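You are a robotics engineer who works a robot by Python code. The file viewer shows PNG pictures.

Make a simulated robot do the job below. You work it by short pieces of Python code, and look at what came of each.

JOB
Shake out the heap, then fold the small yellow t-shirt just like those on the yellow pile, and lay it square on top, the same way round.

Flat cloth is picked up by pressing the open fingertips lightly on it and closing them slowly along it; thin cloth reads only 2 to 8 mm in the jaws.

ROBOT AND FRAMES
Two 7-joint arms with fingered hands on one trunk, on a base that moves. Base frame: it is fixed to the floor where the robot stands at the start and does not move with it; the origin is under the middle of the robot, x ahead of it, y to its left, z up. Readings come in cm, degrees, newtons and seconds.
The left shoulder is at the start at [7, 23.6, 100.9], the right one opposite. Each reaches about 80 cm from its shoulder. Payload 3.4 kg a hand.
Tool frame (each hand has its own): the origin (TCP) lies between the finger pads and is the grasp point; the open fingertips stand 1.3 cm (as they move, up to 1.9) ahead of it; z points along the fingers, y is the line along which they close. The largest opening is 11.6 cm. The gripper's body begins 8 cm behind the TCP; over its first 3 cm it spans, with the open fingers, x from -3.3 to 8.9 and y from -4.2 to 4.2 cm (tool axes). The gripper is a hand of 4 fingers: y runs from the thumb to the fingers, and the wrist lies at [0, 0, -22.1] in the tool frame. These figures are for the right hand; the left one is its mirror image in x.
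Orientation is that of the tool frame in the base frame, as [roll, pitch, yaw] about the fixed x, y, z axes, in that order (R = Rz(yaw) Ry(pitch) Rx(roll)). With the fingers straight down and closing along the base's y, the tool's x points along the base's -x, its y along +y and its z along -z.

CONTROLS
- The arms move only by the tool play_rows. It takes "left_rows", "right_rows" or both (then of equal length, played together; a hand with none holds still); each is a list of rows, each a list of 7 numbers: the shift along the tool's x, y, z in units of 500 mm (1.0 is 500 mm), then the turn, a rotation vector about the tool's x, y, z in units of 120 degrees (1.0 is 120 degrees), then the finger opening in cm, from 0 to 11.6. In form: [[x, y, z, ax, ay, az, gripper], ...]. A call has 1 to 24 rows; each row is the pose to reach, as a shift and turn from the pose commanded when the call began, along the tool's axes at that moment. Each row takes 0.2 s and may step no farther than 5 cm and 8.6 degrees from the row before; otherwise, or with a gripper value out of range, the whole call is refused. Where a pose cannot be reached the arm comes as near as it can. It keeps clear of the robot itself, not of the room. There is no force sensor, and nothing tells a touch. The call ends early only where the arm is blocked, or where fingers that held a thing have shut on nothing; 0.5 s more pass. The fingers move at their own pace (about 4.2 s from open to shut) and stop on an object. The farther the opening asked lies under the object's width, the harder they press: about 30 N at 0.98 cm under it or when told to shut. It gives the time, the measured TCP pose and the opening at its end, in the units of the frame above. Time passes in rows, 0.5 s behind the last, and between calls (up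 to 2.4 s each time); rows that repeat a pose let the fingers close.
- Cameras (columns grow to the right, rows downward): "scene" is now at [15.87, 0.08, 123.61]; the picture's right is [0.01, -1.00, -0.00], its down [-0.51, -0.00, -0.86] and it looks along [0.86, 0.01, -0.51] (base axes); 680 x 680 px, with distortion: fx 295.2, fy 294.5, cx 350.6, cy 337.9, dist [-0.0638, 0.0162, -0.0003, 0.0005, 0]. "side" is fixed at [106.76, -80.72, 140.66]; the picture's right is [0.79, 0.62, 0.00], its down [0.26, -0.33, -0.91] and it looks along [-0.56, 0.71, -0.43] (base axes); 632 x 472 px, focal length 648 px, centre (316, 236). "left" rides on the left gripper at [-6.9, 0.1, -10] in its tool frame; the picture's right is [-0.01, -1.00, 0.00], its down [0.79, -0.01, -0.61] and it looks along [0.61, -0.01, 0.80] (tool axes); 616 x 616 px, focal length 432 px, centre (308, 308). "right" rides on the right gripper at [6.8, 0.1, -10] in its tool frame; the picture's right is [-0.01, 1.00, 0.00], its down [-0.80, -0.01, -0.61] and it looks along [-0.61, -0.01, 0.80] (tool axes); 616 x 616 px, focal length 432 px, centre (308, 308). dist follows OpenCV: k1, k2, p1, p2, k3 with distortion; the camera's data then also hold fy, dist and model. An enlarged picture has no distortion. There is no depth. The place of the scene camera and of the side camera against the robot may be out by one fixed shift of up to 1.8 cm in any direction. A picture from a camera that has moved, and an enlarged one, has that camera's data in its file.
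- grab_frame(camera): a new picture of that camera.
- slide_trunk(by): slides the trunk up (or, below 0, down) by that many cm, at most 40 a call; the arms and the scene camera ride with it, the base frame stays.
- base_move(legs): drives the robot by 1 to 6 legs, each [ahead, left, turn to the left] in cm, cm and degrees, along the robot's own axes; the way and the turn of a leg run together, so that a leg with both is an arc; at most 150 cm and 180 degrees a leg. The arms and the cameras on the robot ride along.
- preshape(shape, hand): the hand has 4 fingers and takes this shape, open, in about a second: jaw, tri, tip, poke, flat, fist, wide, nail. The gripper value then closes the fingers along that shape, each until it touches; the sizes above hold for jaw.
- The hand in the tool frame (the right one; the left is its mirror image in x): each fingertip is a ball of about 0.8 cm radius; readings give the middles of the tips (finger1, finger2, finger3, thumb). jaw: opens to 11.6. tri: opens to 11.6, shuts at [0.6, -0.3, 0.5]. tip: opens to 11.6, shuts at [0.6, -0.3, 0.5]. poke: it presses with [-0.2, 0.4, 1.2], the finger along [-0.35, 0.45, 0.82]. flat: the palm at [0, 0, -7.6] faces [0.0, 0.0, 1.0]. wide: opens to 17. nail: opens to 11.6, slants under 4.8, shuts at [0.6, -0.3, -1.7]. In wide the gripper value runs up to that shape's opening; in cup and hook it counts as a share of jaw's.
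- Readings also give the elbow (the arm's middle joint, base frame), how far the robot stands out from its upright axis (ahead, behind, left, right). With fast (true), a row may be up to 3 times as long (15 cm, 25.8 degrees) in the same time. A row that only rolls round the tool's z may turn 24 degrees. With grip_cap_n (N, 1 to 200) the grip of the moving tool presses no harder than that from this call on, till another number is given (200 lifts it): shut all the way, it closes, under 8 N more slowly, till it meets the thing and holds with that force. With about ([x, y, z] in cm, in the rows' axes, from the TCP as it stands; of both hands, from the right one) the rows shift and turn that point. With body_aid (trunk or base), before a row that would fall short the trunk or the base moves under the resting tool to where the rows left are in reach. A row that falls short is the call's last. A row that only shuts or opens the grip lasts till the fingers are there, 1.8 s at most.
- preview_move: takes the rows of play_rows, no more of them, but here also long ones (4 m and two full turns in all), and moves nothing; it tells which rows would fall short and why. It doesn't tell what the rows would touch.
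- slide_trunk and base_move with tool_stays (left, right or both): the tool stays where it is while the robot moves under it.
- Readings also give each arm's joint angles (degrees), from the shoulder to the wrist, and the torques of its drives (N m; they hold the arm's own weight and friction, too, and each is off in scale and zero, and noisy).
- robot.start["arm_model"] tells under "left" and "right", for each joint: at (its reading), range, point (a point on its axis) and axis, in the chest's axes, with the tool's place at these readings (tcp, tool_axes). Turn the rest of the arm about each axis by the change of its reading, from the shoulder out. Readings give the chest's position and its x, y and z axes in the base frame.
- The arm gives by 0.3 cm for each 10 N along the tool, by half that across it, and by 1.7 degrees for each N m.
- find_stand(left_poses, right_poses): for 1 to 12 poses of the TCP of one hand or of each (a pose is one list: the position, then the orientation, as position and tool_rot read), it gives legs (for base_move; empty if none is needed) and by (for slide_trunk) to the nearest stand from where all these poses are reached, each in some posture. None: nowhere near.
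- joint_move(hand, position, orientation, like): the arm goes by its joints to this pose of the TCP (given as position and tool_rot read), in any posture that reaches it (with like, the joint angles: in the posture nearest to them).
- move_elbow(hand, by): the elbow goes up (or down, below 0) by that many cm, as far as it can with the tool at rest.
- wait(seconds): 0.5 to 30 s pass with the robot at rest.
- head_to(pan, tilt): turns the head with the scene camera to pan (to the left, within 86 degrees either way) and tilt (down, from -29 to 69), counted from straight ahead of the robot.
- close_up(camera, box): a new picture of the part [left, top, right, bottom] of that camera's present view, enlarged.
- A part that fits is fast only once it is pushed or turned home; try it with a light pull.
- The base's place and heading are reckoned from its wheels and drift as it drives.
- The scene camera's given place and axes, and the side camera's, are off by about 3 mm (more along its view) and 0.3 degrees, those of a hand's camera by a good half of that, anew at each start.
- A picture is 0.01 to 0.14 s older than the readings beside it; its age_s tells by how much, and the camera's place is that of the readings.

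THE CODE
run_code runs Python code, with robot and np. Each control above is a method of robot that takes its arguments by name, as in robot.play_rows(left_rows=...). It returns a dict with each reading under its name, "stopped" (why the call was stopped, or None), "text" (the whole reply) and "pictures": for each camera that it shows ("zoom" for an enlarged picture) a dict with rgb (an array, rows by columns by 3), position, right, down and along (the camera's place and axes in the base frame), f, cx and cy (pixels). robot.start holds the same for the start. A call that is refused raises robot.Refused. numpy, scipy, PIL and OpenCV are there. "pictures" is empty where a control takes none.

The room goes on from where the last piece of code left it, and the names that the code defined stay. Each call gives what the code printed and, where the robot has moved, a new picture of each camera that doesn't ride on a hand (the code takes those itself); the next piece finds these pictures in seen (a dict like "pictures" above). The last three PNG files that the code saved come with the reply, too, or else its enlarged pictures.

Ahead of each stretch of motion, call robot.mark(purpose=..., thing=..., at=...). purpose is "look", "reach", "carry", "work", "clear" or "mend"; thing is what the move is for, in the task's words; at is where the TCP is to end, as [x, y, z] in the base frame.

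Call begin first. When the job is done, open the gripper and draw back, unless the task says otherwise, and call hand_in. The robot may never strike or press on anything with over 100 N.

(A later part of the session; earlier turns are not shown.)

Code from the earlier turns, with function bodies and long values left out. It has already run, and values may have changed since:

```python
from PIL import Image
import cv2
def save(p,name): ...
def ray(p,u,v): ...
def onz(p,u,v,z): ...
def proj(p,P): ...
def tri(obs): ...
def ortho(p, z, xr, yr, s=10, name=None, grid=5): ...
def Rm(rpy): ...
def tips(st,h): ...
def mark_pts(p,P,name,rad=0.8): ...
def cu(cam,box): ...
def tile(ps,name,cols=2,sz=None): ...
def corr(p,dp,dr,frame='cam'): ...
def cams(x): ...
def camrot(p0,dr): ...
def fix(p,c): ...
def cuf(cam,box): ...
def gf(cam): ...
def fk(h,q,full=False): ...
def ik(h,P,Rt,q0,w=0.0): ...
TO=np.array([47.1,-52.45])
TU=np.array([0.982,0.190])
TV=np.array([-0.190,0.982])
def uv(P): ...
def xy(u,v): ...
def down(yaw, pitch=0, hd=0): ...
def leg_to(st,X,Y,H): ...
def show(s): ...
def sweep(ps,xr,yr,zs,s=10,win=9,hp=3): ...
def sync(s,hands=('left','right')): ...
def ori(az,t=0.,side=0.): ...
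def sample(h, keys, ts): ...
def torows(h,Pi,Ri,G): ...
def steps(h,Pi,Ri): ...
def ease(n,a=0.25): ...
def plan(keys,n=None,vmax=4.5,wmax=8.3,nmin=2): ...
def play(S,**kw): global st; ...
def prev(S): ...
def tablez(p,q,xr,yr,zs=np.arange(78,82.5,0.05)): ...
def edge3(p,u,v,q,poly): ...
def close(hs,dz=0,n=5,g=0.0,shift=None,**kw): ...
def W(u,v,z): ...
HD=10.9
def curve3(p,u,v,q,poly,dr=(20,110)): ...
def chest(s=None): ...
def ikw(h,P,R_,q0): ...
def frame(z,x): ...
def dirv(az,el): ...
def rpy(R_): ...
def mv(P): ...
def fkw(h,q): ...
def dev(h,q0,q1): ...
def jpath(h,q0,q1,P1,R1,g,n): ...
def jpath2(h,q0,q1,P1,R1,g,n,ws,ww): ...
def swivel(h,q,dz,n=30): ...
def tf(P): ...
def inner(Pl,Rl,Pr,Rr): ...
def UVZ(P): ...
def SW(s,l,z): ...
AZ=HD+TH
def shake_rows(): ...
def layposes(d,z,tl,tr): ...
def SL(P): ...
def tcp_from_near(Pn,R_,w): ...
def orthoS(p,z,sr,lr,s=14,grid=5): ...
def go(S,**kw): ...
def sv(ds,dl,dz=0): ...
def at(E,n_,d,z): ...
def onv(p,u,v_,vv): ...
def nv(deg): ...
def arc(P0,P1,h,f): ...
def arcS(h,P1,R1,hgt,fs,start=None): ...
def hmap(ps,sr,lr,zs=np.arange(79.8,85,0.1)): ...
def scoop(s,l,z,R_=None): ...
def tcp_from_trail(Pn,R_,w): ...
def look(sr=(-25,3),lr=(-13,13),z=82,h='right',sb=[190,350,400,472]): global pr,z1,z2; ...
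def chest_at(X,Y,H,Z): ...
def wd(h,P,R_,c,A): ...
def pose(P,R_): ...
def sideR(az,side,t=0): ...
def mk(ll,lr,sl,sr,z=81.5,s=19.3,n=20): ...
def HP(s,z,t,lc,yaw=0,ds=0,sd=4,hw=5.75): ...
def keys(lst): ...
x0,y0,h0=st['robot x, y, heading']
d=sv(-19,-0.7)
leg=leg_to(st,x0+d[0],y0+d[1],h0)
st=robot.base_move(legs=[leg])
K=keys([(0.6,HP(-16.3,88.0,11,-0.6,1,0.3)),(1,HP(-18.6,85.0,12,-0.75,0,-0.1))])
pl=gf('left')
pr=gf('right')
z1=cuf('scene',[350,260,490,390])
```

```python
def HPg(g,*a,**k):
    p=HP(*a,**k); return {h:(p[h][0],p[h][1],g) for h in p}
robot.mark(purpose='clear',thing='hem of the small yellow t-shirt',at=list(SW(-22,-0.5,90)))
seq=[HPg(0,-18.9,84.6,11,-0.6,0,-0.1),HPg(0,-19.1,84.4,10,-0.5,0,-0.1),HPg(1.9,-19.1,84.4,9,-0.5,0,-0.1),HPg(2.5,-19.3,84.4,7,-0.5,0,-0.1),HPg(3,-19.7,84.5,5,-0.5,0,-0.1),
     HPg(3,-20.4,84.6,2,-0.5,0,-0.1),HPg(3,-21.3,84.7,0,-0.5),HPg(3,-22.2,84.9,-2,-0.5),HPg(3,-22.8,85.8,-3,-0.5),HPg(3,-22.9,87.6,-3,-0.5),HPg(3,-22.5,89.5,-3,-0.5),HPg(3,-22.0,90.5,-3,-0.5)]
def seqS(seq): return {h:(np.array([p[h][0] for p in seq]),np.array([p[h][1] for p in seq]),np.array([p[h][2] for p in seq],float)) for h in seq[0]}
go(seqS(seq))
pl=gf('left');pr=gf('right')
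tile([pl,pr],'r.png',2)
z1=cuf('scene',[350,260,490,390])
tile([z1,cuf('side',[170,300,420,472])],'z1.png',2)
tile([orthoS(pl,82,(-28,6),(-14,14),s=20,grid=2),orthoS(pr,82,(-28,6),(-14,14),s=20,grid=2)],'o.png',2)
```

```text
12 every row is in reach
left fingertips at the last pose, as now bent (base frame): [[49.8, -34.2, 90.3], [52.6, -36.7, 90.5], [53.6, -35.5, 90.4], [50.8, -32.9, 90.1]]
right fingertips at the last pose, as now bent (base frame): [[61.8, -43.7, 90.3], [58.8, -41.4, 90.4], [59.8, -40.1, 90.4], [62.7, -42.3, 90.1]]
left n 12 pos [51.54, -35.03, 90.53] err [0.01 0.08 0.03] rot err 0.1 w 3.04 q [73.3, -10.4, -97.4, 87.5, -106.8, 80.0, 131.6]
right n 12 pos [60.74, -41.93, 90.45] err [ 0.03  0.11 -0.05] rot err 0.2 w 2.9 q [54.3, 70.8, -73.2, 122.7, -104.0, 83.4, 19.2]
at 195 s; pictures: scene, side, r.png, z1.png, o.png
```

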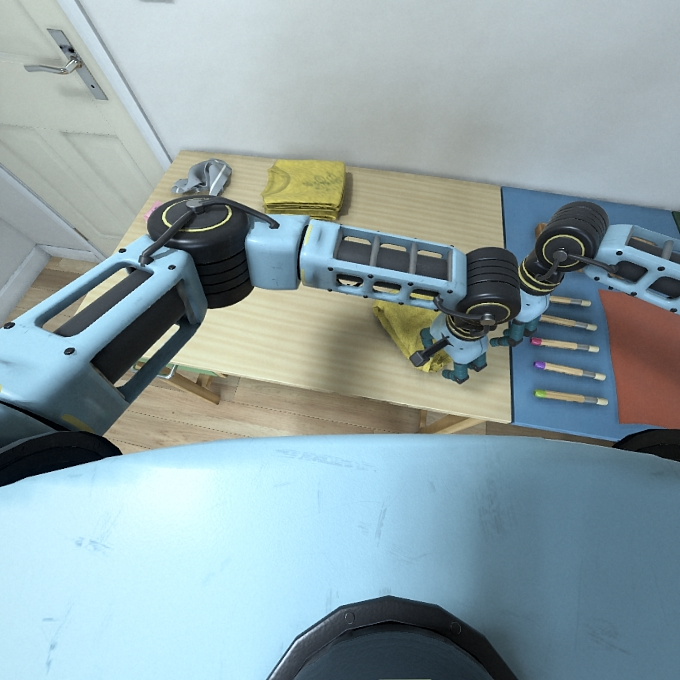

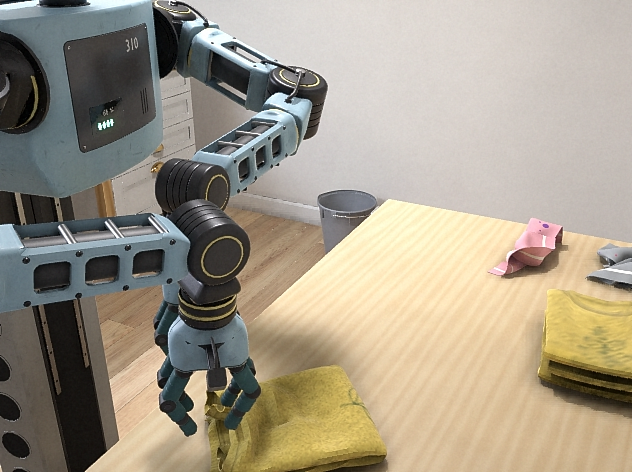

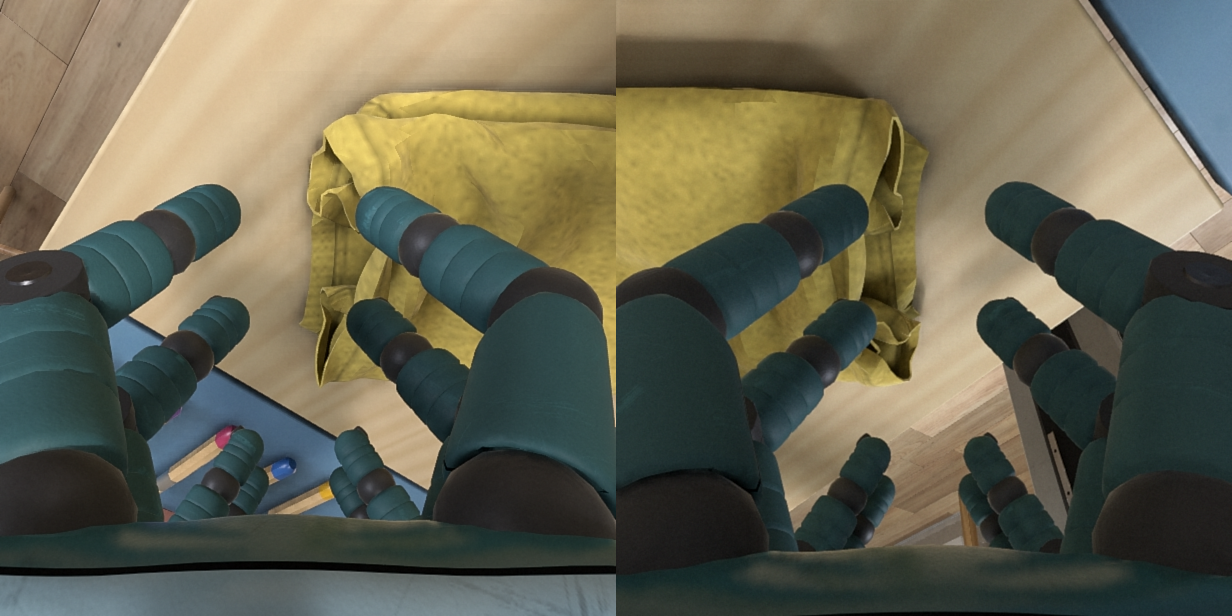

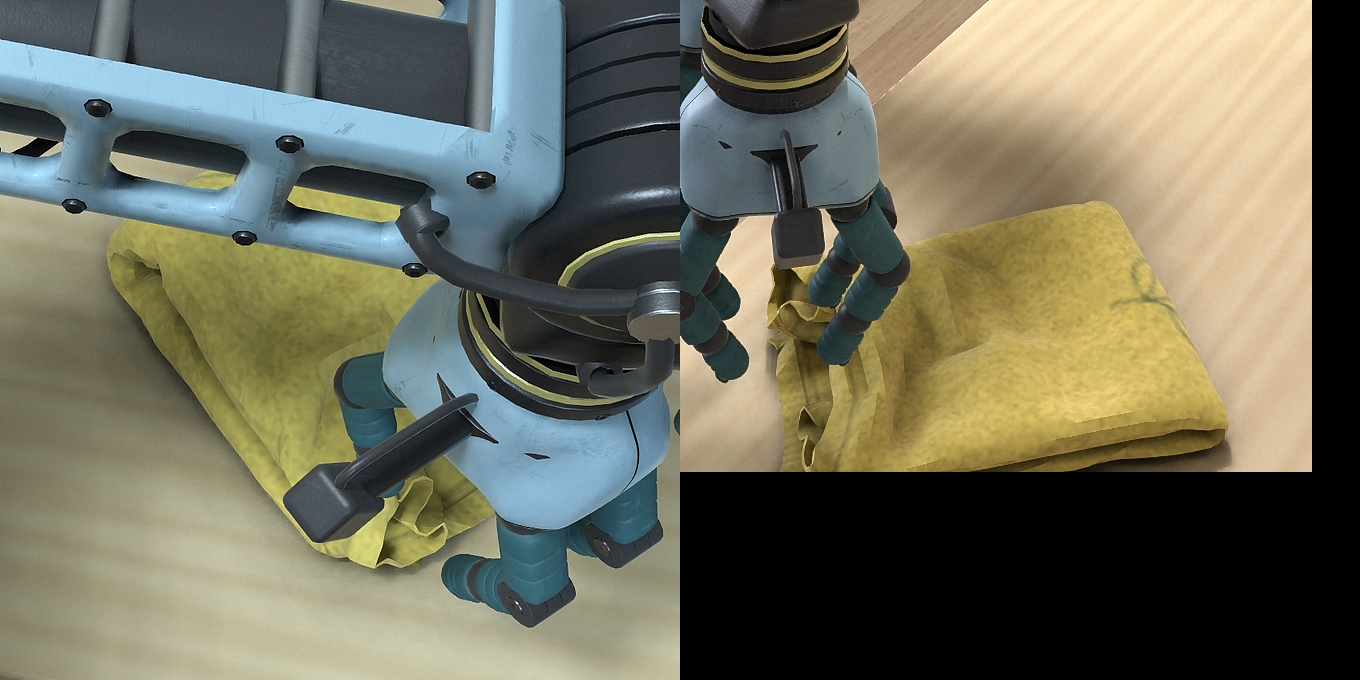

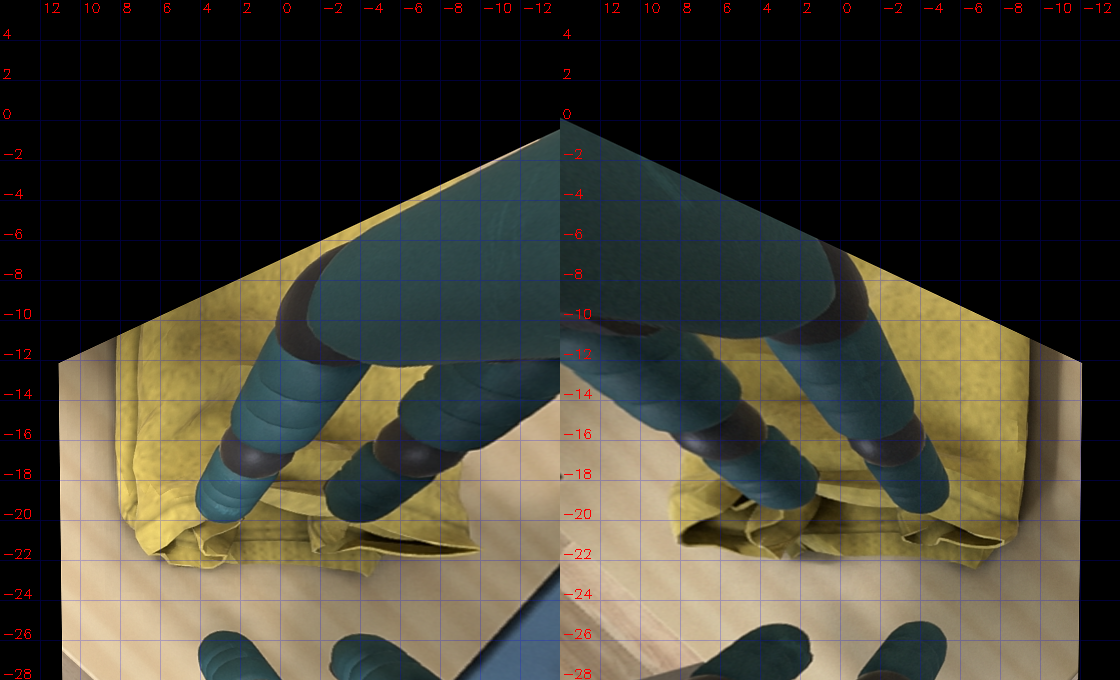

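```python
a=cuf('left',[280,70,500,400]); b=cuf('right',[150,70,350,400]); c=cuf('side',[195,375,290,472]); d=cuf('side',[320,390,400,472])
tile([a,b],'r.png',2); tile([c,d],'z1.png',2)
print([ (k,np.shape(p['rgb'])) for k,p in zip('abcd',(a,b,c,d))])
```

```text
[('a', (616, 616, 3)), ('b', (616, 616, 3)), ('c', (472, 632, 3)), ('d', (472, 632, 3))]
at 195 s; pictures: r.png, z1.png
```

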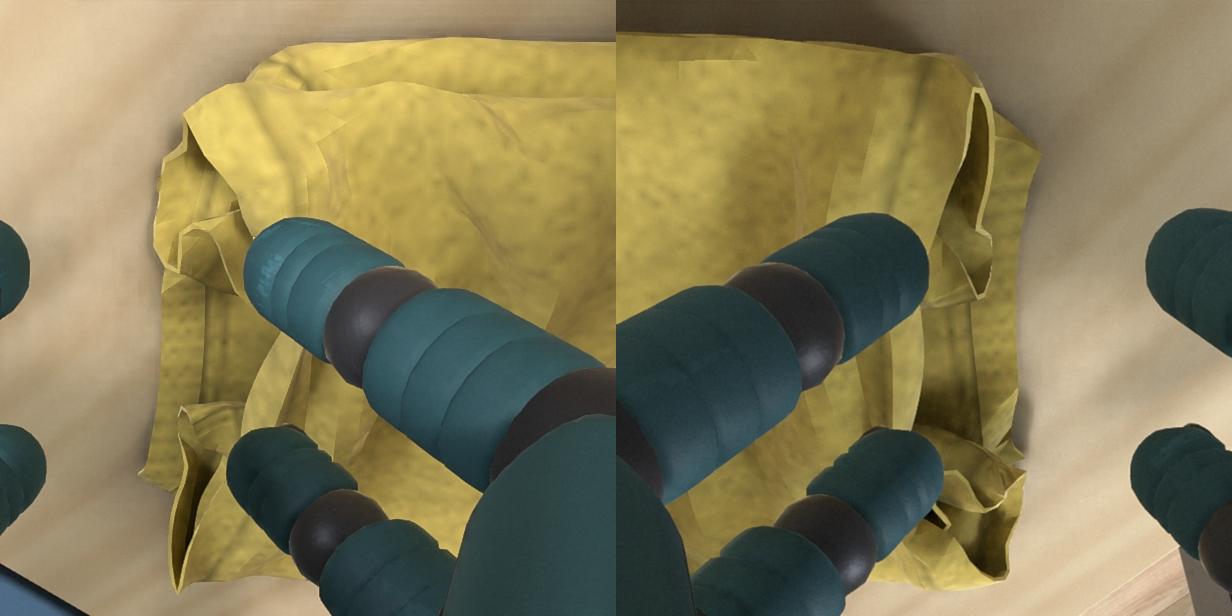

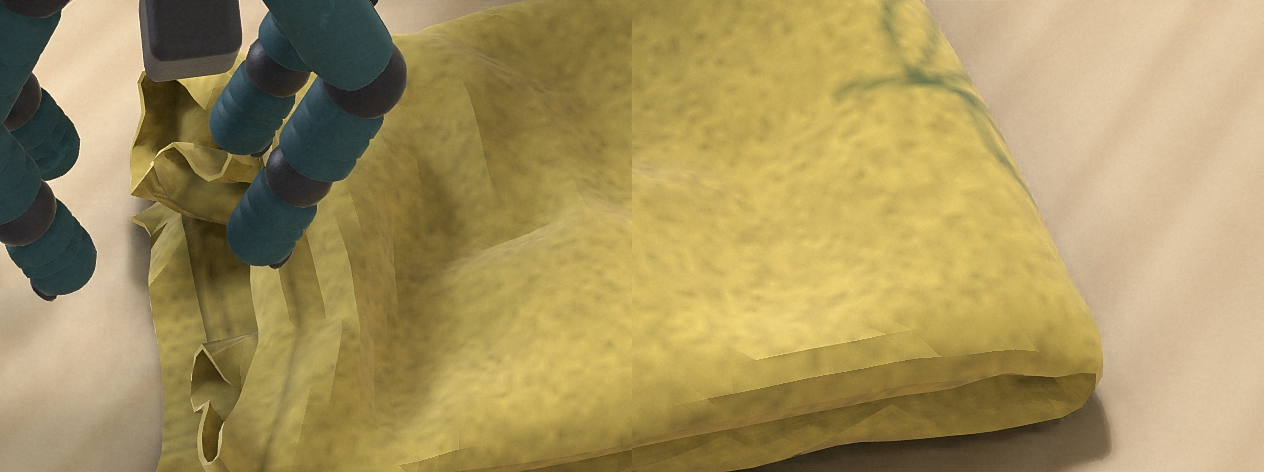

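```python
def T(*o):
    X,e=tri(o); return SL(X),e
print('R hem corner',T((a,178,590),(b,359,90)))
print('L hem corner',T((a,185,112),(b,384,577),(c,143,73)))
print('R flap seam',T((a,180,408),(b,368,296),(c,200,346)))
print('L flap seam',T((a,178,270),(b,406,474),(c,133,192)))
print('R collar tip',T((a,138,476),(b,425,153)))
print('top hem edge R',T((a,243,425),(b,316,290),(c,252,345)))
for z in (82.5,83.5):
    pass
tile([orthoS(p,z,(-25,-11),(-11,10),s=22,grid=2) for z in (82.5,83.5) for p in (a,b,c)],'o.png',3)
```

```text
R hem corner (array([-21.2,  -8.5,  83.2]), [0.18, 0.18])
L hem corner (array([-21.3,   7. ,  83.2]), [0.33, 0.4, 0.25])
R flap seam (array([-21.2,  -2.3,  81.4]), [0.42, 0.41, 0.39])
L flap seam (array([-21.9,   3. ,  82.5]), [0.15, 0.2, 0.27])
R collar tip (array([-22.7,  -6.1,  80.3]), [0.19, 0.19])
top hem edge R (array([-19.7,  -2.7,  81.6]), [0.09, 0.3, 0.28])
at 195 s; pictures: o.png
```

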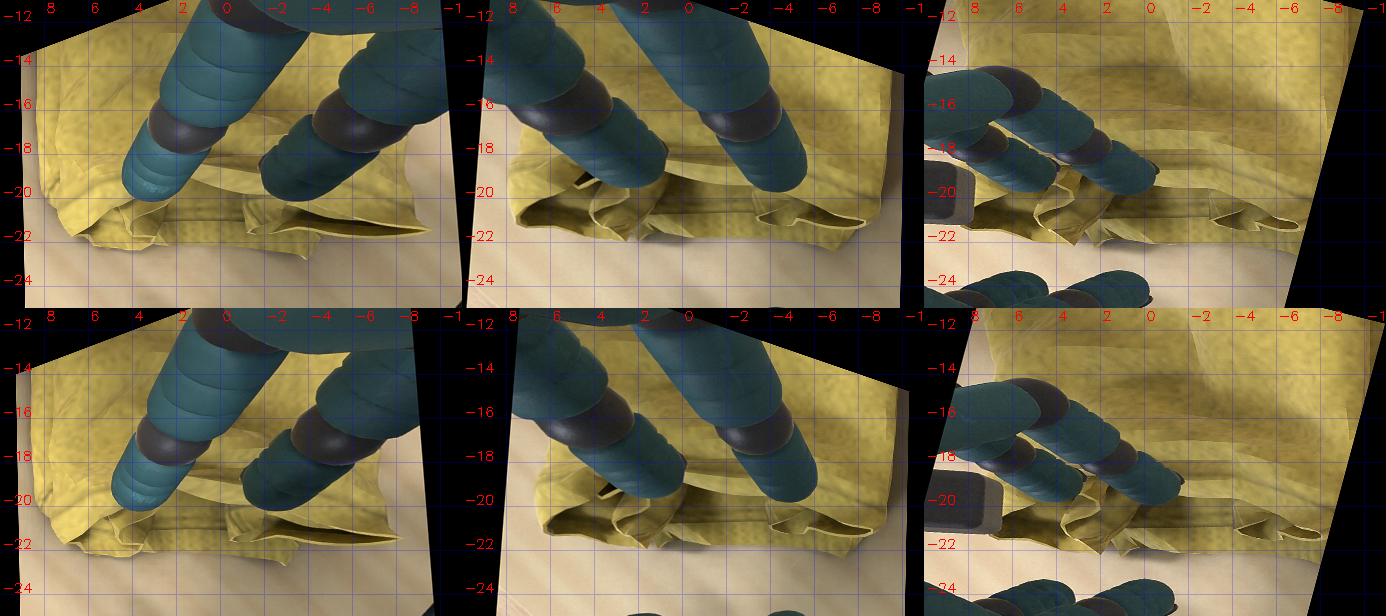

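```python
PA=108.0
def Wt(u,v,z): return W(u,v,z)
path=[(SW(-2,-0.75,88),ori(AZ,-35)),(SW(-2,-0.75,82),ori(AZ,-35)),(SW(-8,-0.75,85),ori(AZ,-20)),(SW(-4,-0.75,104),ori(AZ,0)),(W(42,48,111),ori(85,0)),(W(53,66,110),ori(PA,0)),(W(54,57,100),ori(PA,20)),(W(55.3,46,88),ori(PA,38)),(W(55.8,41,92),ori(PA,38))]
q0=np.array(st['right_joint angles'],float)
for (u,v,H,Z) in ((-11,55,33,124),(-11,58,35,124),(-11,58,35,119),(-12,56,45,124),(-9,60,22,121)):
    X,Y=xy(u,v); c,A=chest_at(X,Y,H+HD,Z); q=np.array([60,40,-78,95,-105,80,10.])
    cs=np.array([uv(np.array([X,Y,0])+A@np.array([a_,b_,0])) for a_ in (22,-22) for b_ in (22,-22)])
    print((u,v,H,Z),'corners',cs.round(0).tolist())
    for P,R_ in path:
        q,e=ik('right',A.T@(P-c),A.T@R_,q); print('   ',round(wd('right',P,R_,c,A),1),q.round(0),round(e,2))
print(robot.start['arm_model']['right']['range'])
ps=gf('scene'); 
for px in ((183,150),(500,186),(512,420)): print(UVZ(onz(ps,*px,80.0)))
```

```text
(-11, 55, 33, 124) corners [[-5.0, 85.0], [19.0, 49.0], [-41.0, 62.0], [-18.0, 25.0]]
    33.9 [ 49. 101. -90. 120. -97.  86.  12.] 0.0
    37.4 [  45.   92.  -94.  111. -100.   78.   14.] 0.0
    30.0 [  44.  117. -102.  129. -108.   56.    9.] 0.0
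    23.3 [107. 147. -90. 142. -91. 109. -14.] 1.8
    36.5 [105.  79. -90. 113. -81. 102.  -5.] 0.0
    53.2 [ 99.  33. -92.  58. -85.  97. -39.] 0.0
    48.4 [ 85.  62. -90.  78. -76.  73. -51.] 0.0
    53.1 [ 59.  69. -83.  59. -46.  62. -94.] 0.0
    53.1 [ 61.  75. -81.  58. -46.  69. -96.] 0.0
(-11, 58, 35, 124) corners [[-6.0, 89.0], [20.0, 53.0], [-42.0, 63.0], [-16.0, 27.0]]
    34.2 [ 48. 107. -93. 119. -97.  81.   7.] 0.0
    37.7 [ 44.  98. -98. 110. -99.  73.   9.] 0.0
    31.4 [  44.  122. -106.  126. -106.   51.    2.] 0.0
    25.5 [111. 147. -89. 134. -94. 115. -20.] 3.72
    35.3 [108.  88. -91. 117. -82. 104.  -9.] 0.0
    51.0 [101.  44. -93.  68. -84.  97. -37.] 0.0
    47.2 [ 88.  70. -93.  82. -74.  73. -53.] 0.0
    53.2 [  61.   74.  -89.   58.  -39.   63. -100.] 0.0
    53.6 [  63.   79.  -88.   56.  -40.   71. -102.] 0.0
(-11, 58, 35, 119) corners [[-6.0, 89.0], [20.0, 53.0], [-42.0, 63.0], [-16.0, 27.0]]
    31.9 [ 52. 115. -89. 125. -94.  88.   5.] 0.0
    34.8 [ 49. 106. -95. 118. -98.  80.   7.] 0.0
    28.8 [  50.  133. -103.  132. -101.   60.   -5.] 0.0
    26.4 [104. 147. -77. 134. -84. 115. -20.] 2.44
    36.9 [103.  84. -78. 112. -78. 113.  -8.] 0.0
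    52.0 [101.  41. -84.  64. -88. 106. -39.] 0.0
    47.2 [ 88.  71. -84.  83. -76.  81. -51.] 0.0
    51.6 [ 66.  79. -87.  66. -44.  66. -93.] 0.0
    52.4 [ 69.  84. -85.  62. -45.  75. -96.] 0.0
(-12, 56, 45, 124) corners [[-12.0, 87.0], [19.0, 56.0], [-43.0, 56.0], [-12.0, 25.0]]
    33.6 [  46.  117. -100.  121.  -94.   72.    6.] 0.0
    37.2 [  44.  105. -105.  112.  -95.   64.    9.] 0.0
    31.5 [  42.  128. -115.  126. -104.   42.    2.] 0.0
    25.9 [ -66.  147. -100.  133.   77.   78. -162.] 4.05
    33.9 [ 11. 147. -29. 120. -40.  60. -34.] 0.0
    49.1 [-39. 147.  11.  76. -35.  70. -51.] 0.0
    45.7 [-28. 118.  -2.  87. -39.  52. -68.] 0.0
    52.3 [-10.  79. -12.  63. -48.  65. -98.] 0.0
    52.8 [-30.  77.  18.  60. -54.  75. -98.] 0.0
(-9, 60, 22, 121) corners [[3.0, 89.0], [20.0, 48.0], [-38.0, 72.0], [-21.0, 31.0]]
    33.9 [ 53.  96. -85. 120. -99.  96.   6.] 0.0
    36.9 [  49.   89.  -89.  112. -103.   88.    8.] 0.0
    30.1 [  50.  116.  -95.  129. -105.   67.   -2.] 0.0
    25.9 [ 72. 144. -71. 139. -74.  84. -24.] 0.0
    38.3 [ 93.  67. -72. 109. -82. 110.  -9.] 0.0
    54.1 [ 97.  22. -80.  54. -92. 104. -43.] 0.0
    49.3 [ 80.  51. -74.  75. -82.  83. -52.] 0.0
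    53.6 [ 57.  58. -66.  56. -62.  73. -90.] 0.0
    54.1 [ 60.  62. -64.  54. -61.  81. -93.] 0.0
[[-66.0, 170.0], [-23.0, 147.0], [-147.0, 147.0], [2.0, 144.0], [-164.0, 164.0], [-115.0, 115.0], [-172.0, 172.0]]
[ 70.5 100.8  80. ]
[70.3 -0.8 80. ]
[ 1.1 -0.6 80. ]
at 195 s; pictures: none, as the robot has not moved
```

```python
X,Y=xy(-10.5,58); leg=leg_to(st,X,Y,HD+28); print(leg)
robot.mark(purpose='reach',thing='folded small yellow t-shirt',at=list(SW(-2,-0.75,88)))
st=robot.base_move(legs=[leg]); sync(st); show(st)
print(UVZ(st['left_position']),UVZ(st['right_position']))
```

```text
[23.727436170411966, 24.95681882204117, 17.7]
stopped None | clock 197.4 | left_position [59.45, 9.54, 90.48] | left_tool_rot [176.9, -4.1, -19.3] | left_width 3.04 | left_joint angles [73.3, -10.3, -97.4, 87.5, -106.8, 80.0, 131.5] | right_position [70.3, 5.71, 90.49] | right_tool_rot [176.9, 4.1, -19.6] | right_width 2.9 | right_joint angles [54.4, 70.8, -73.1, 122.8, -104.0, 83.4, 19.2] | robot x, y, heading [25.78, 3.59, 38.7] | chest position [26.15, 3.67, 123.94] | 
[23.9 58.5 90.5] [33.8 52.7 90.5]
at 197 s; pictures: scene, side
```

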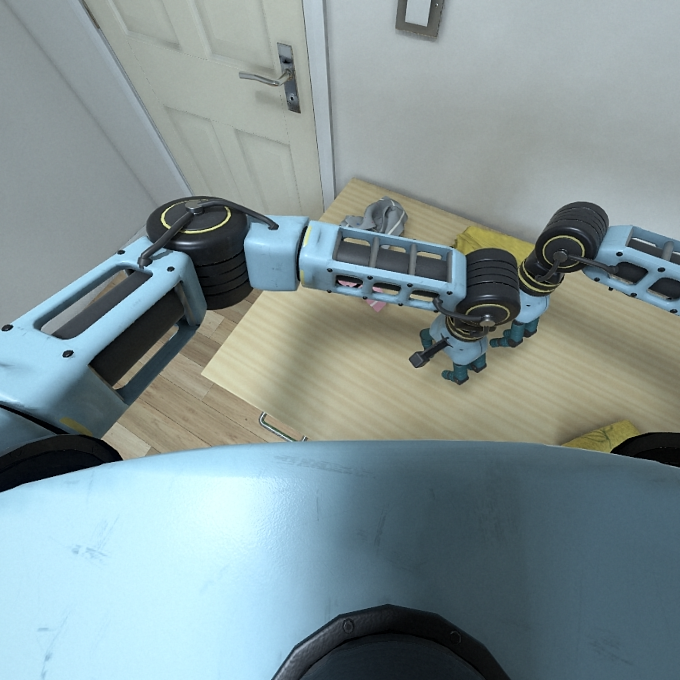

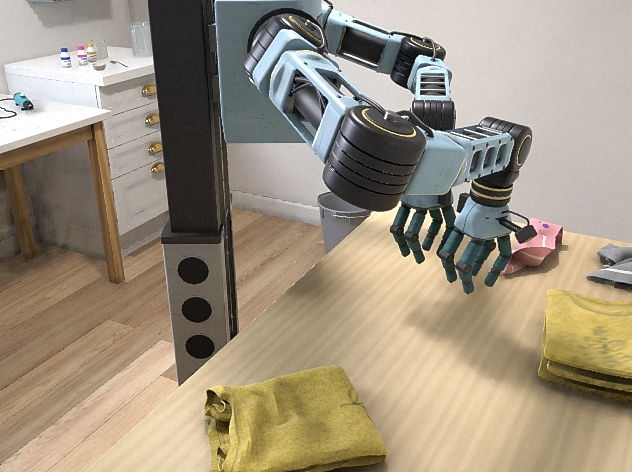

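```python
def RB(x,y,z):
    x0,y0,h0=st['robot x, y, heading'];c,s=np.cos(np.radians(h0)),np.sin(np.radians(h0))
    return np.array([x0+c*x-s*y,y0+s*x+c*y,z])
Rp=ori(AZ+1,-35)
robot.mark(purpose='reach',thing='fold of the small yellow t-shirt',at=list(SW(-2,-0.75,82.5)))
S=plan({'right':[(0.5,SW(14,8,92),ori(AZ+10,-20),4.5),(1,SW(1.5,-0.75,87.5),Rp,4.5)],'left':[(1,RB(33,20,96),ori(38.7+35,0),3)]},vmax=3.5)
go(S)
pr=gf('right'); z2=cuf('side',[190,330,440,472])
tile([pr,z2],'r.png',2)
tile([orthoS(pr,z,(-16,6),(-13,12),s=24,grid=2) for z in (81.2,82.3)],'o.png',2)
print(SL(pr['position']))
```

```text
15 every row is in reach
left fingertips at the last pose, as now bent (base frame): [[36.5, 38.1, 95.5], [40.2, 37.1, 95.5], [41.5, 41.5, 95.5], [37.8, 42.5, 95.5]]
right fingertips at the last pose, as now bent (base frame): [[70.7, -22.9, 88.4], [67.7, -20.7, 88.4], [69.9, -17.6, 85.7], [72.9, -19.8, 85.8]]
right n 15 pos [70.44, -20.01, 87.46] err [-0.04 -0.04 -0.04] rot err 0.3 w 4.42 q [44.4, 92.5, -80.6, 113.2, -98.3, 90.7, 8.1]
left n 15 pos [39.01, 39.83, 96.01] err [-0.02 -0.    0.01] rot err 0.2 w 3.04 q [84.1, 66.8, -96.8, 136.9, -100.7, 83.2, 105.7]
[ 7.2 -7.6 95.6]
at 201 s; pictures: scene, side, r.png, o.png
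```

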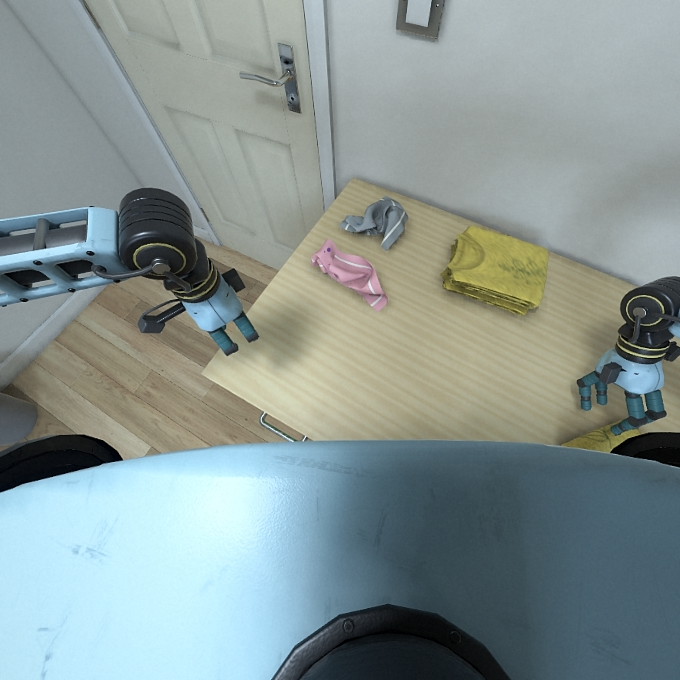

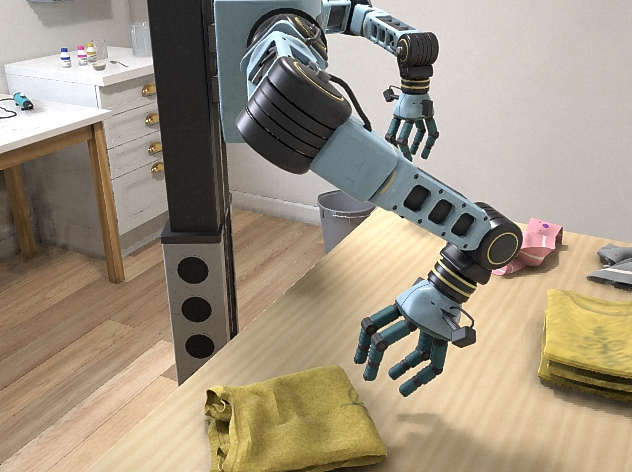

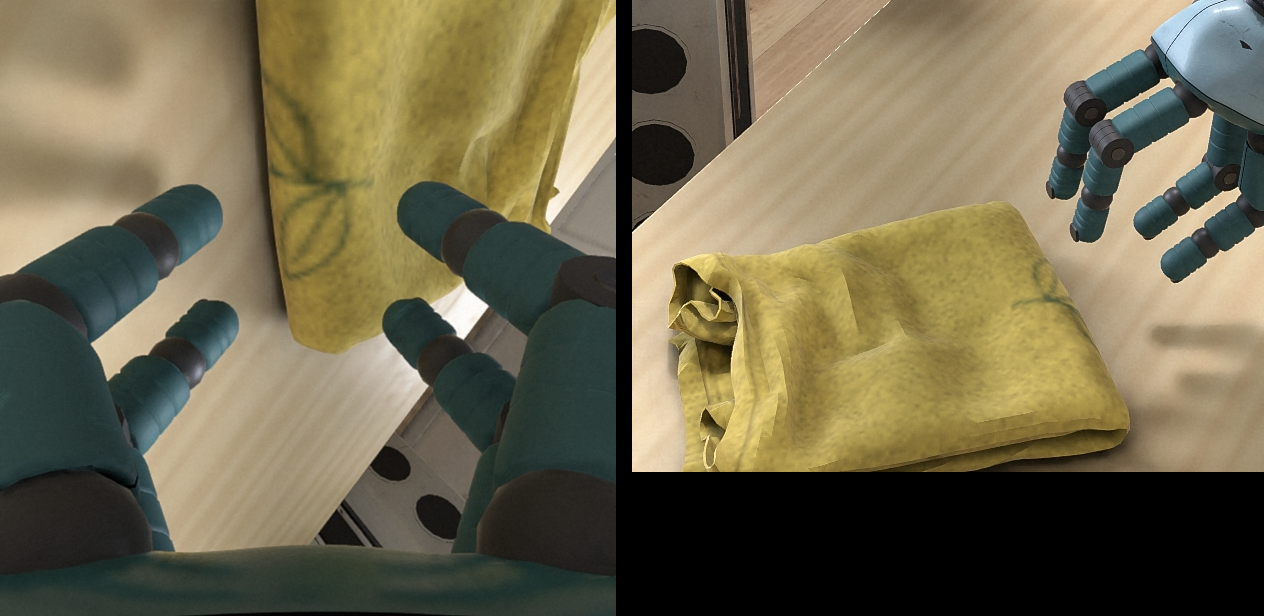

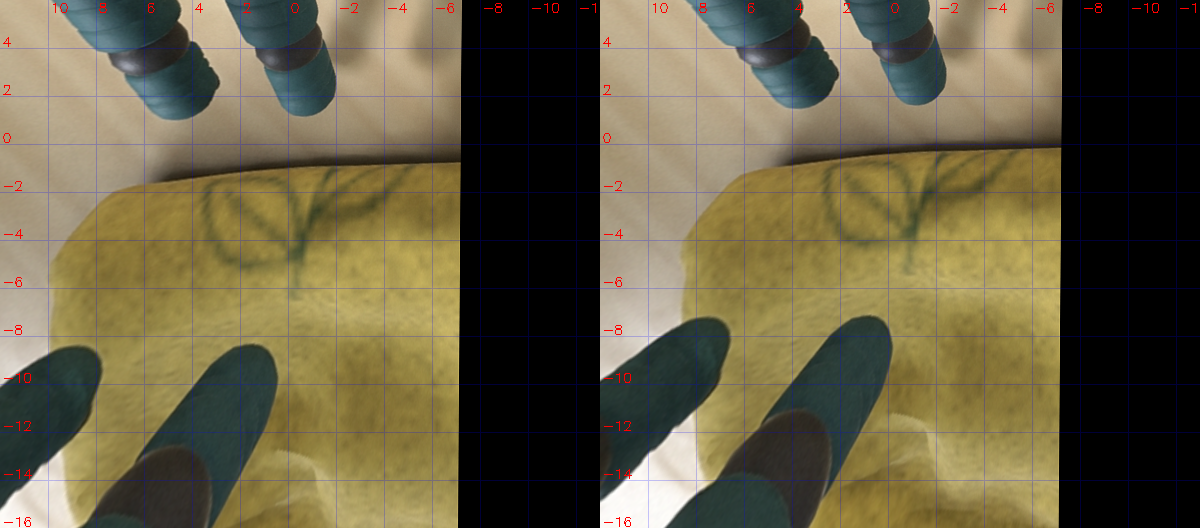

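```python
zt=cuf('side',[340,330,440,410]); im=np.asarray(zt['rgb']).astype(np.uint8).copy()
for q in proj(zt,tips(st,'right')): cv2.circle(im,(int(q[0]),int(q[1])),3,(255,0,0),-1); print(q)
zp=cuf('scene',[430,210,565,330])
tile([im,zp],'r.png',2)
def orthoT(p,z,ur,vr,s=20,grid=2):
    H=int((ur[1]-ur[0])*s);Wd=int((vr[1]-vr[0])*s)
    U,V=np.meshgrid(ur[1]-np.arange(H)/s,vr[1]-np.arange(Wd)/s,indexing='ij')
    P=np.stack([TO[0]+U*TU[0]+V*TV[0],TO[1]+U*TU[1]+V*TV[1],np.full(U.shape,z)],-1).reshape(-1,3)
    q=proj(p,P).astype(np.float32)
    im=cv2.remap(np.asarray(p['rgb']).astype(np.uint8),q[:,0].reshape(H,Wd),q[:,1].reshape(H,Wd),cv2.INTER_CUBIC)
    if grid:
        ov=im.copy()
        for x_ in np.arange(np.ceil(ur[0]/grid)*grid,ur[1],grid): r_=int(round((ur[1]-x_)*s));cv2.line(ov,(0,r_),(Wd,r_),(0,0,255),1)
        for y_ in np.arange(np.ceil(vr[0]/grid)*grid,vr[1],grid): c_=int(round((vr[1]-y_)*s));cv2.line(ov,(c_,0),(c_,H),(0,0,255),1)
        im=cv2.addWeighted(ov,0.2,im,0.8,0)
        for x_ in np.arange(np.ceil(ur[0]/grid)*grid,ur[1],grid): cv2.putText(im,'%d'%x_,(2,int(round((ur[1]-x_)*s))-2),0,0.45,(255,0,0),1)
        for y_ in np.arange(np.ceil(vr[0]/grid)*grid,vr[1],grid): cv2.putText(im,'%d'%y_,(int(round((vr[1]-y_)*s))+2,12),0,0.45,(255,0,0),1)
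    return im
Image.fromarray(orthoT(zp,85.6,(38,70),(40,72),s=24)).save('o.png')
print(T((pr,373,182),(z2,1013-632,305)), T((pr,313,182),(z2,1054-632,298)))
```

```text
[206.33 278.25]
[142.97 179.89]
[340.31 266.74]
[407.11 366.62]
(array([-4.6, -1.1, 83.4]), [0.23, 0.23]) (array([-2.1, -1.3, 83.1]), [0.57, 0.57])
at 201 s; pictures: r.png, o.png
```

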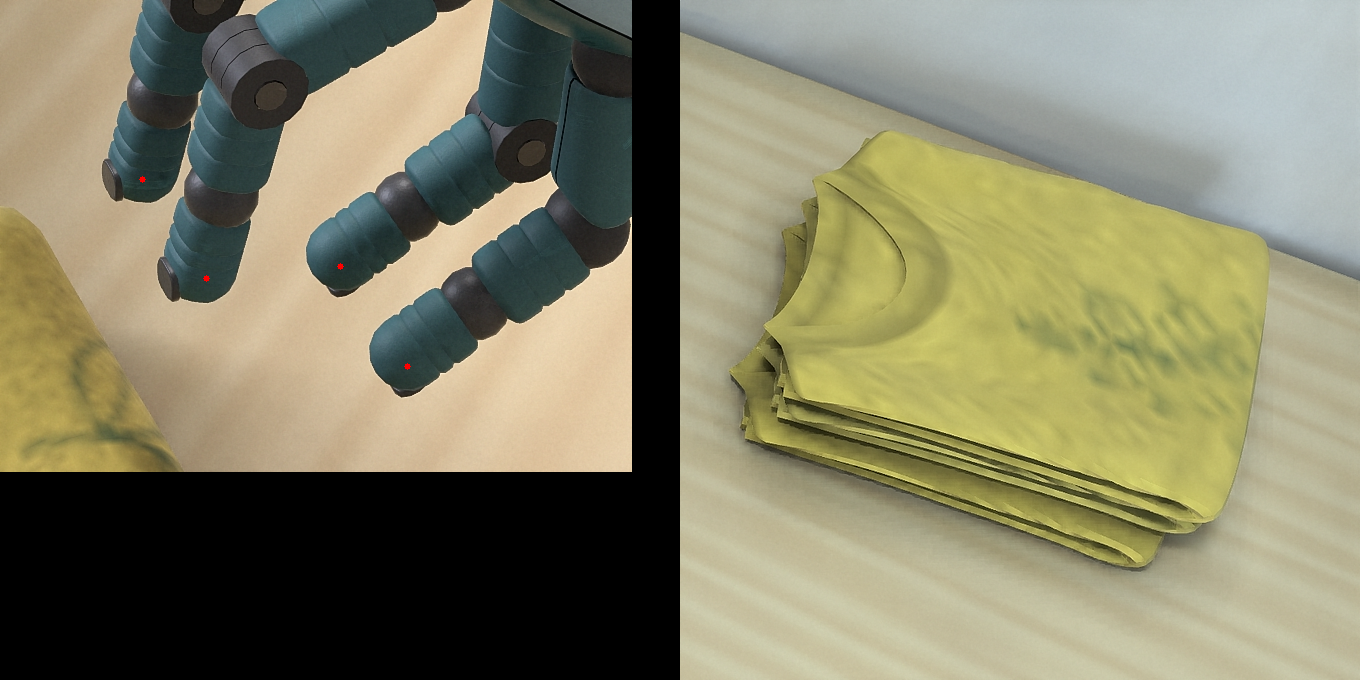

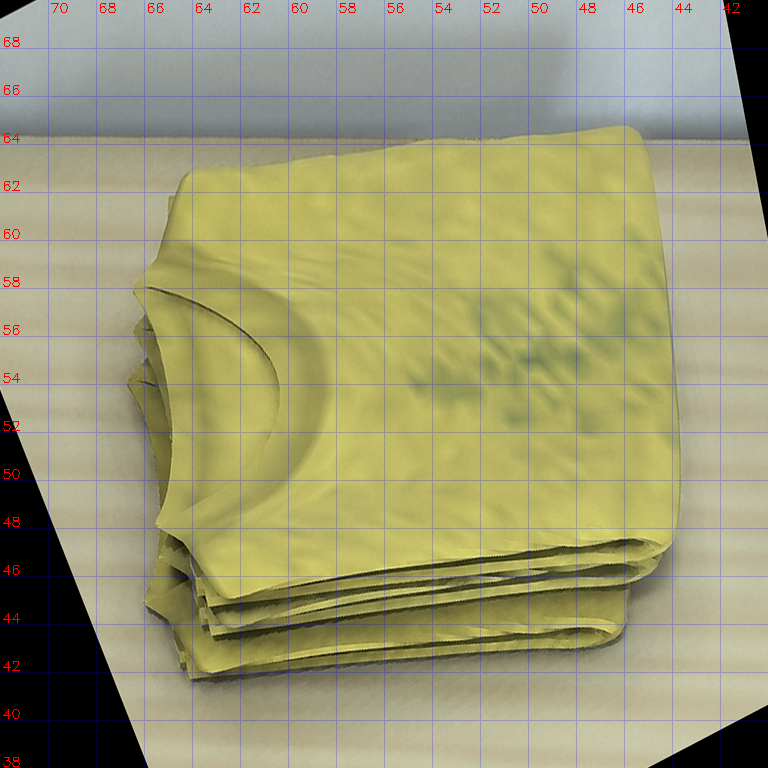

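```python
Rp=ori(AZ+3,-48)
def from_low(Pl,R_,w): return Pl+(w/2+0.8)*R_[:,1]-0.45*R_[:,2]
print(Rp[:,1]@sv(1,0),Rp[2,1])
robot.mark(purpose='reach',thing='fold of the small yellow t-shirt',at=list(from_low(SW(-1.5,-1.0,81.0),Rp,4.5)))
S=plan({'right':[(0.35,from_low(SW(2.6,-0.8,82.6),Rp,4.5),Rp,4.5),(0.55,from_low(SW(1.3,-0.9,81.05),Rp,4.5),Rp,4.5),(1,from_low(SW(-1.6,-1.0,81.0),Rp,4.5),Rp,4.5)]},n=10)
go(S)
print([SL(t) for t in tips(st,'right')])
def lk(box=[300,340,460,472]):
    global pr,z2
    pr=gf('right'); z2=cuf('side',box); tile([pr,z2],'r.png',2)
lk()
```

```text
-0.668385805766543 0.7431448254773942
10 every row is in reach
right fingertips at the last pose, as now bent (base frame): [[68.1, -27.1, 85.4], [65.0, -25.0, 85.4], [67.2, -21.7, 81.0], [70.3, -23.7, 80.9]]
right n 10 pos [67.87, -24.05, 83.58] err [ 0.02 -0.05  0.01] rot err 0.2 w 4.42 q [38.3, 84.4, -84.5, 104.3, -102.4, 94.7, 7.5]
[array([-5.5, -3.2, 85.5]), array([-5.8,  0.7, 85.4]), array([-1.8,  0.9, 81. ]), array([-1.5, -2.9, 81. ])]
at 203 s; pictures: scene, side, r.png
```

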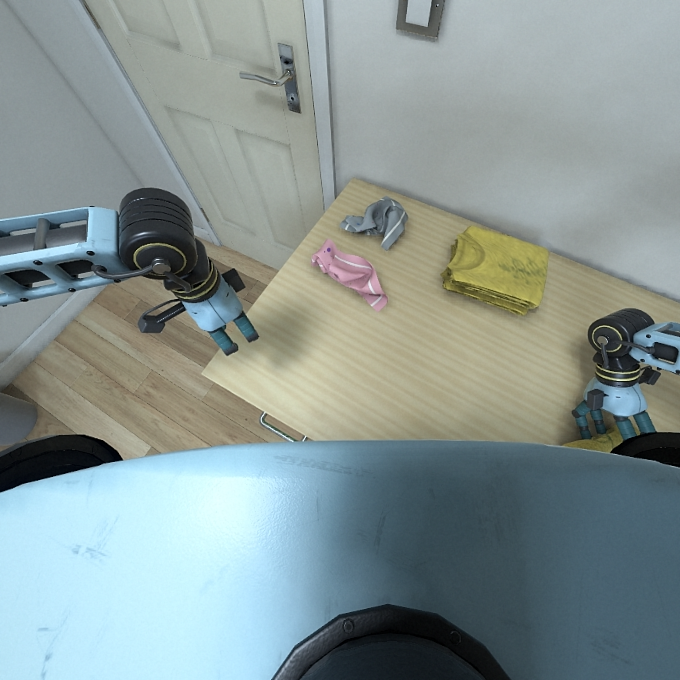

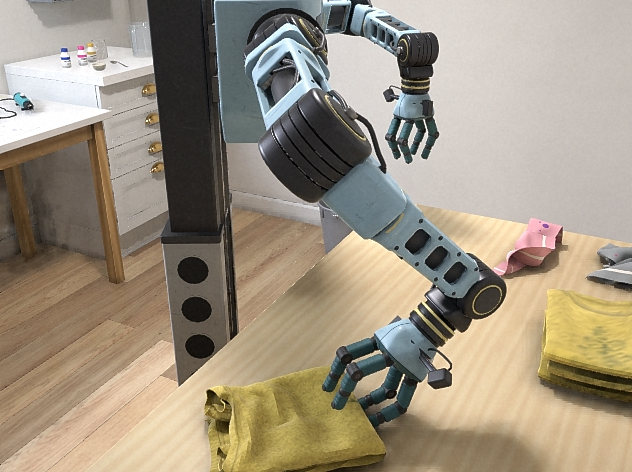

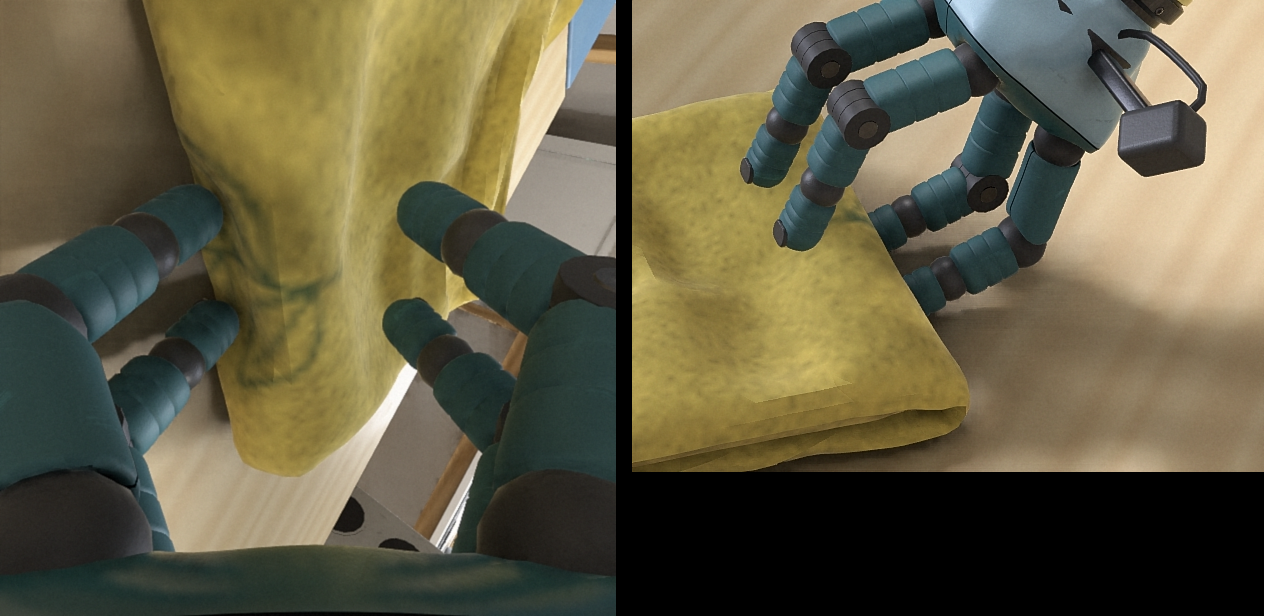

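```python
robot.mark(purpose='work',thing='fold of the small yellow t-shirt',at=list(from_low(SW(-6.5,-1.0,84.0),Rp,4.5)))
S=plan({'right':[(0.35,from_low(SW(-3.3,-1.0,82.4),Rp,4.5),Rp,4.5),(0.7,from_low(SW(-5.0,-1.0,83.5),Rp,4.5),Rp,4.5),(1,from_low(SW(-6.5,-1.0,84.0),Rp,4.5),Rp,4.5)]},n=6)
go(S)
print([SL(t) for t in tips(st,'right')])
lk([195,330,440,472])
```

```text
6 every row is in reach
right fingertips at the last pose, as now bent (base frame): [[65.2, -31.0, 88.4], [62.0, -28.9, 88.4], [64.3, -25.6, 84.0], [67.4, -27.6, 83.9]]
right n 6 pos [64.89, -27.96, 86.55] err [-0.01 -0.04 -0.02] rot err 0.2 w 4.42 q [36.1, 96.0, -85.7, 114.7, -102.6, 91.0, 7.1]
[array([-10.4,  -3.1,  88.5]), array([-10.7,   0.7,  88.4]), array([-6.7,  0.9, 84. ]), array([-6.4, -2.8, 83.9])]
at 205 s; pictures: scene, side, r.png
```

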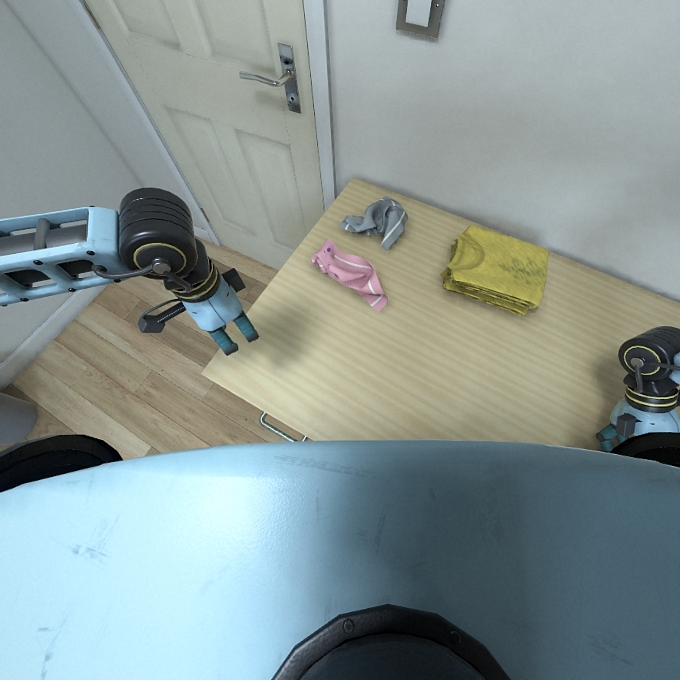

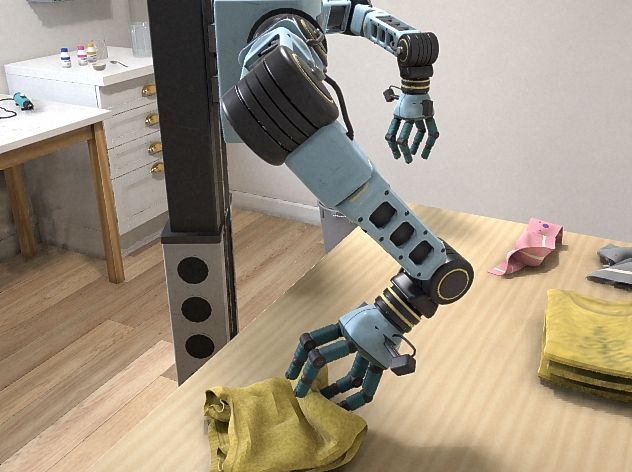

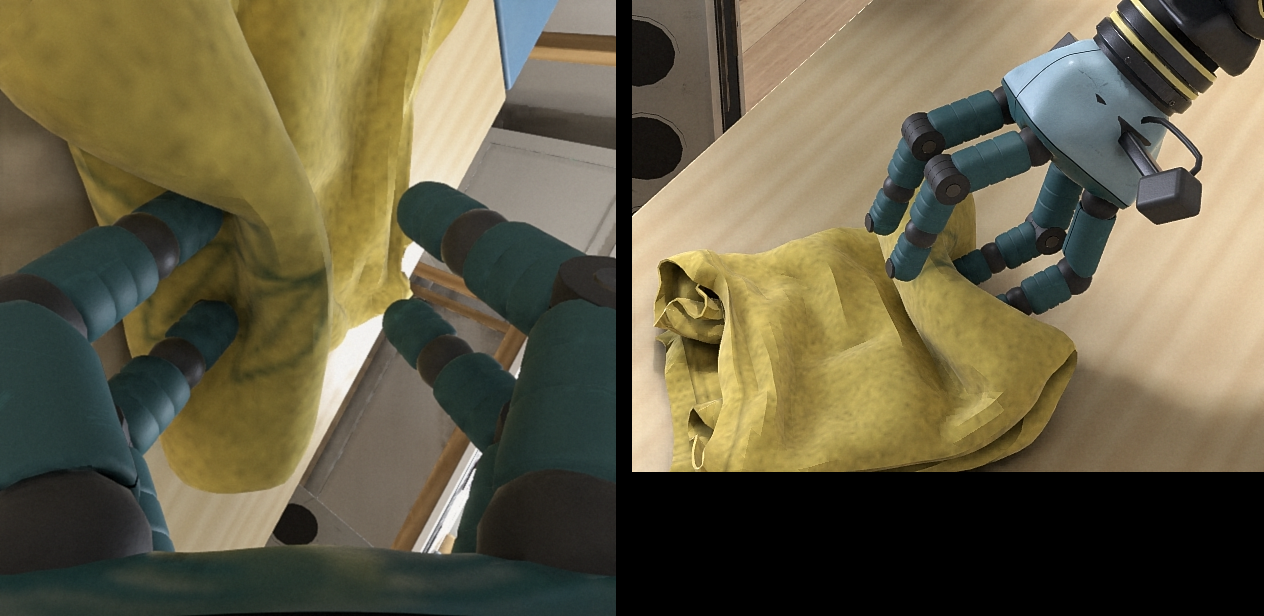

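```python
robot.mark(purpose='reach',thing='fold of the small yellow t-shirt',at=list(from_low(SW(-3.8,-1.0,81.6),Rp,4.5)))
S=plan({'right':[(0.5,from_low(SW(-5.0,-1.0,83.0),Rp,4.5),Rp,4.5),(1,from_low(SW(-3.9,-1.0,81.5),Rp,4.5),Rp,4.5)]},n=3)
go(S)
print([SL(t) for t in tips(st,'right')])
lk([195,330,440,472])
```

```text
3 every row is in reach
right fingertips at the last pose, as now bent (base frame): [[66.7, -29.0, 85.9], [63.6, -26.8, 85.9], [65.8, -23.5, 81.5], [68.9, -25.5, 81.4]]
right n 3 pos [66.42, -25.85, 84.11] err [-0.05 -0.01  0.04] rot err 0.1 w 4.42 q [36.1, 88.4, -84.7, 108.0, -102.8, 92.4, 7.7]
[array([-7.8, -3.1, 86. ]), array([-8.1,  0.7, 86. ]), array([-4.1,  0.9, 81.5]), array([-3.8, -2.8, 81.5])]
at 206 s; pictures: scene, side, r.png
```

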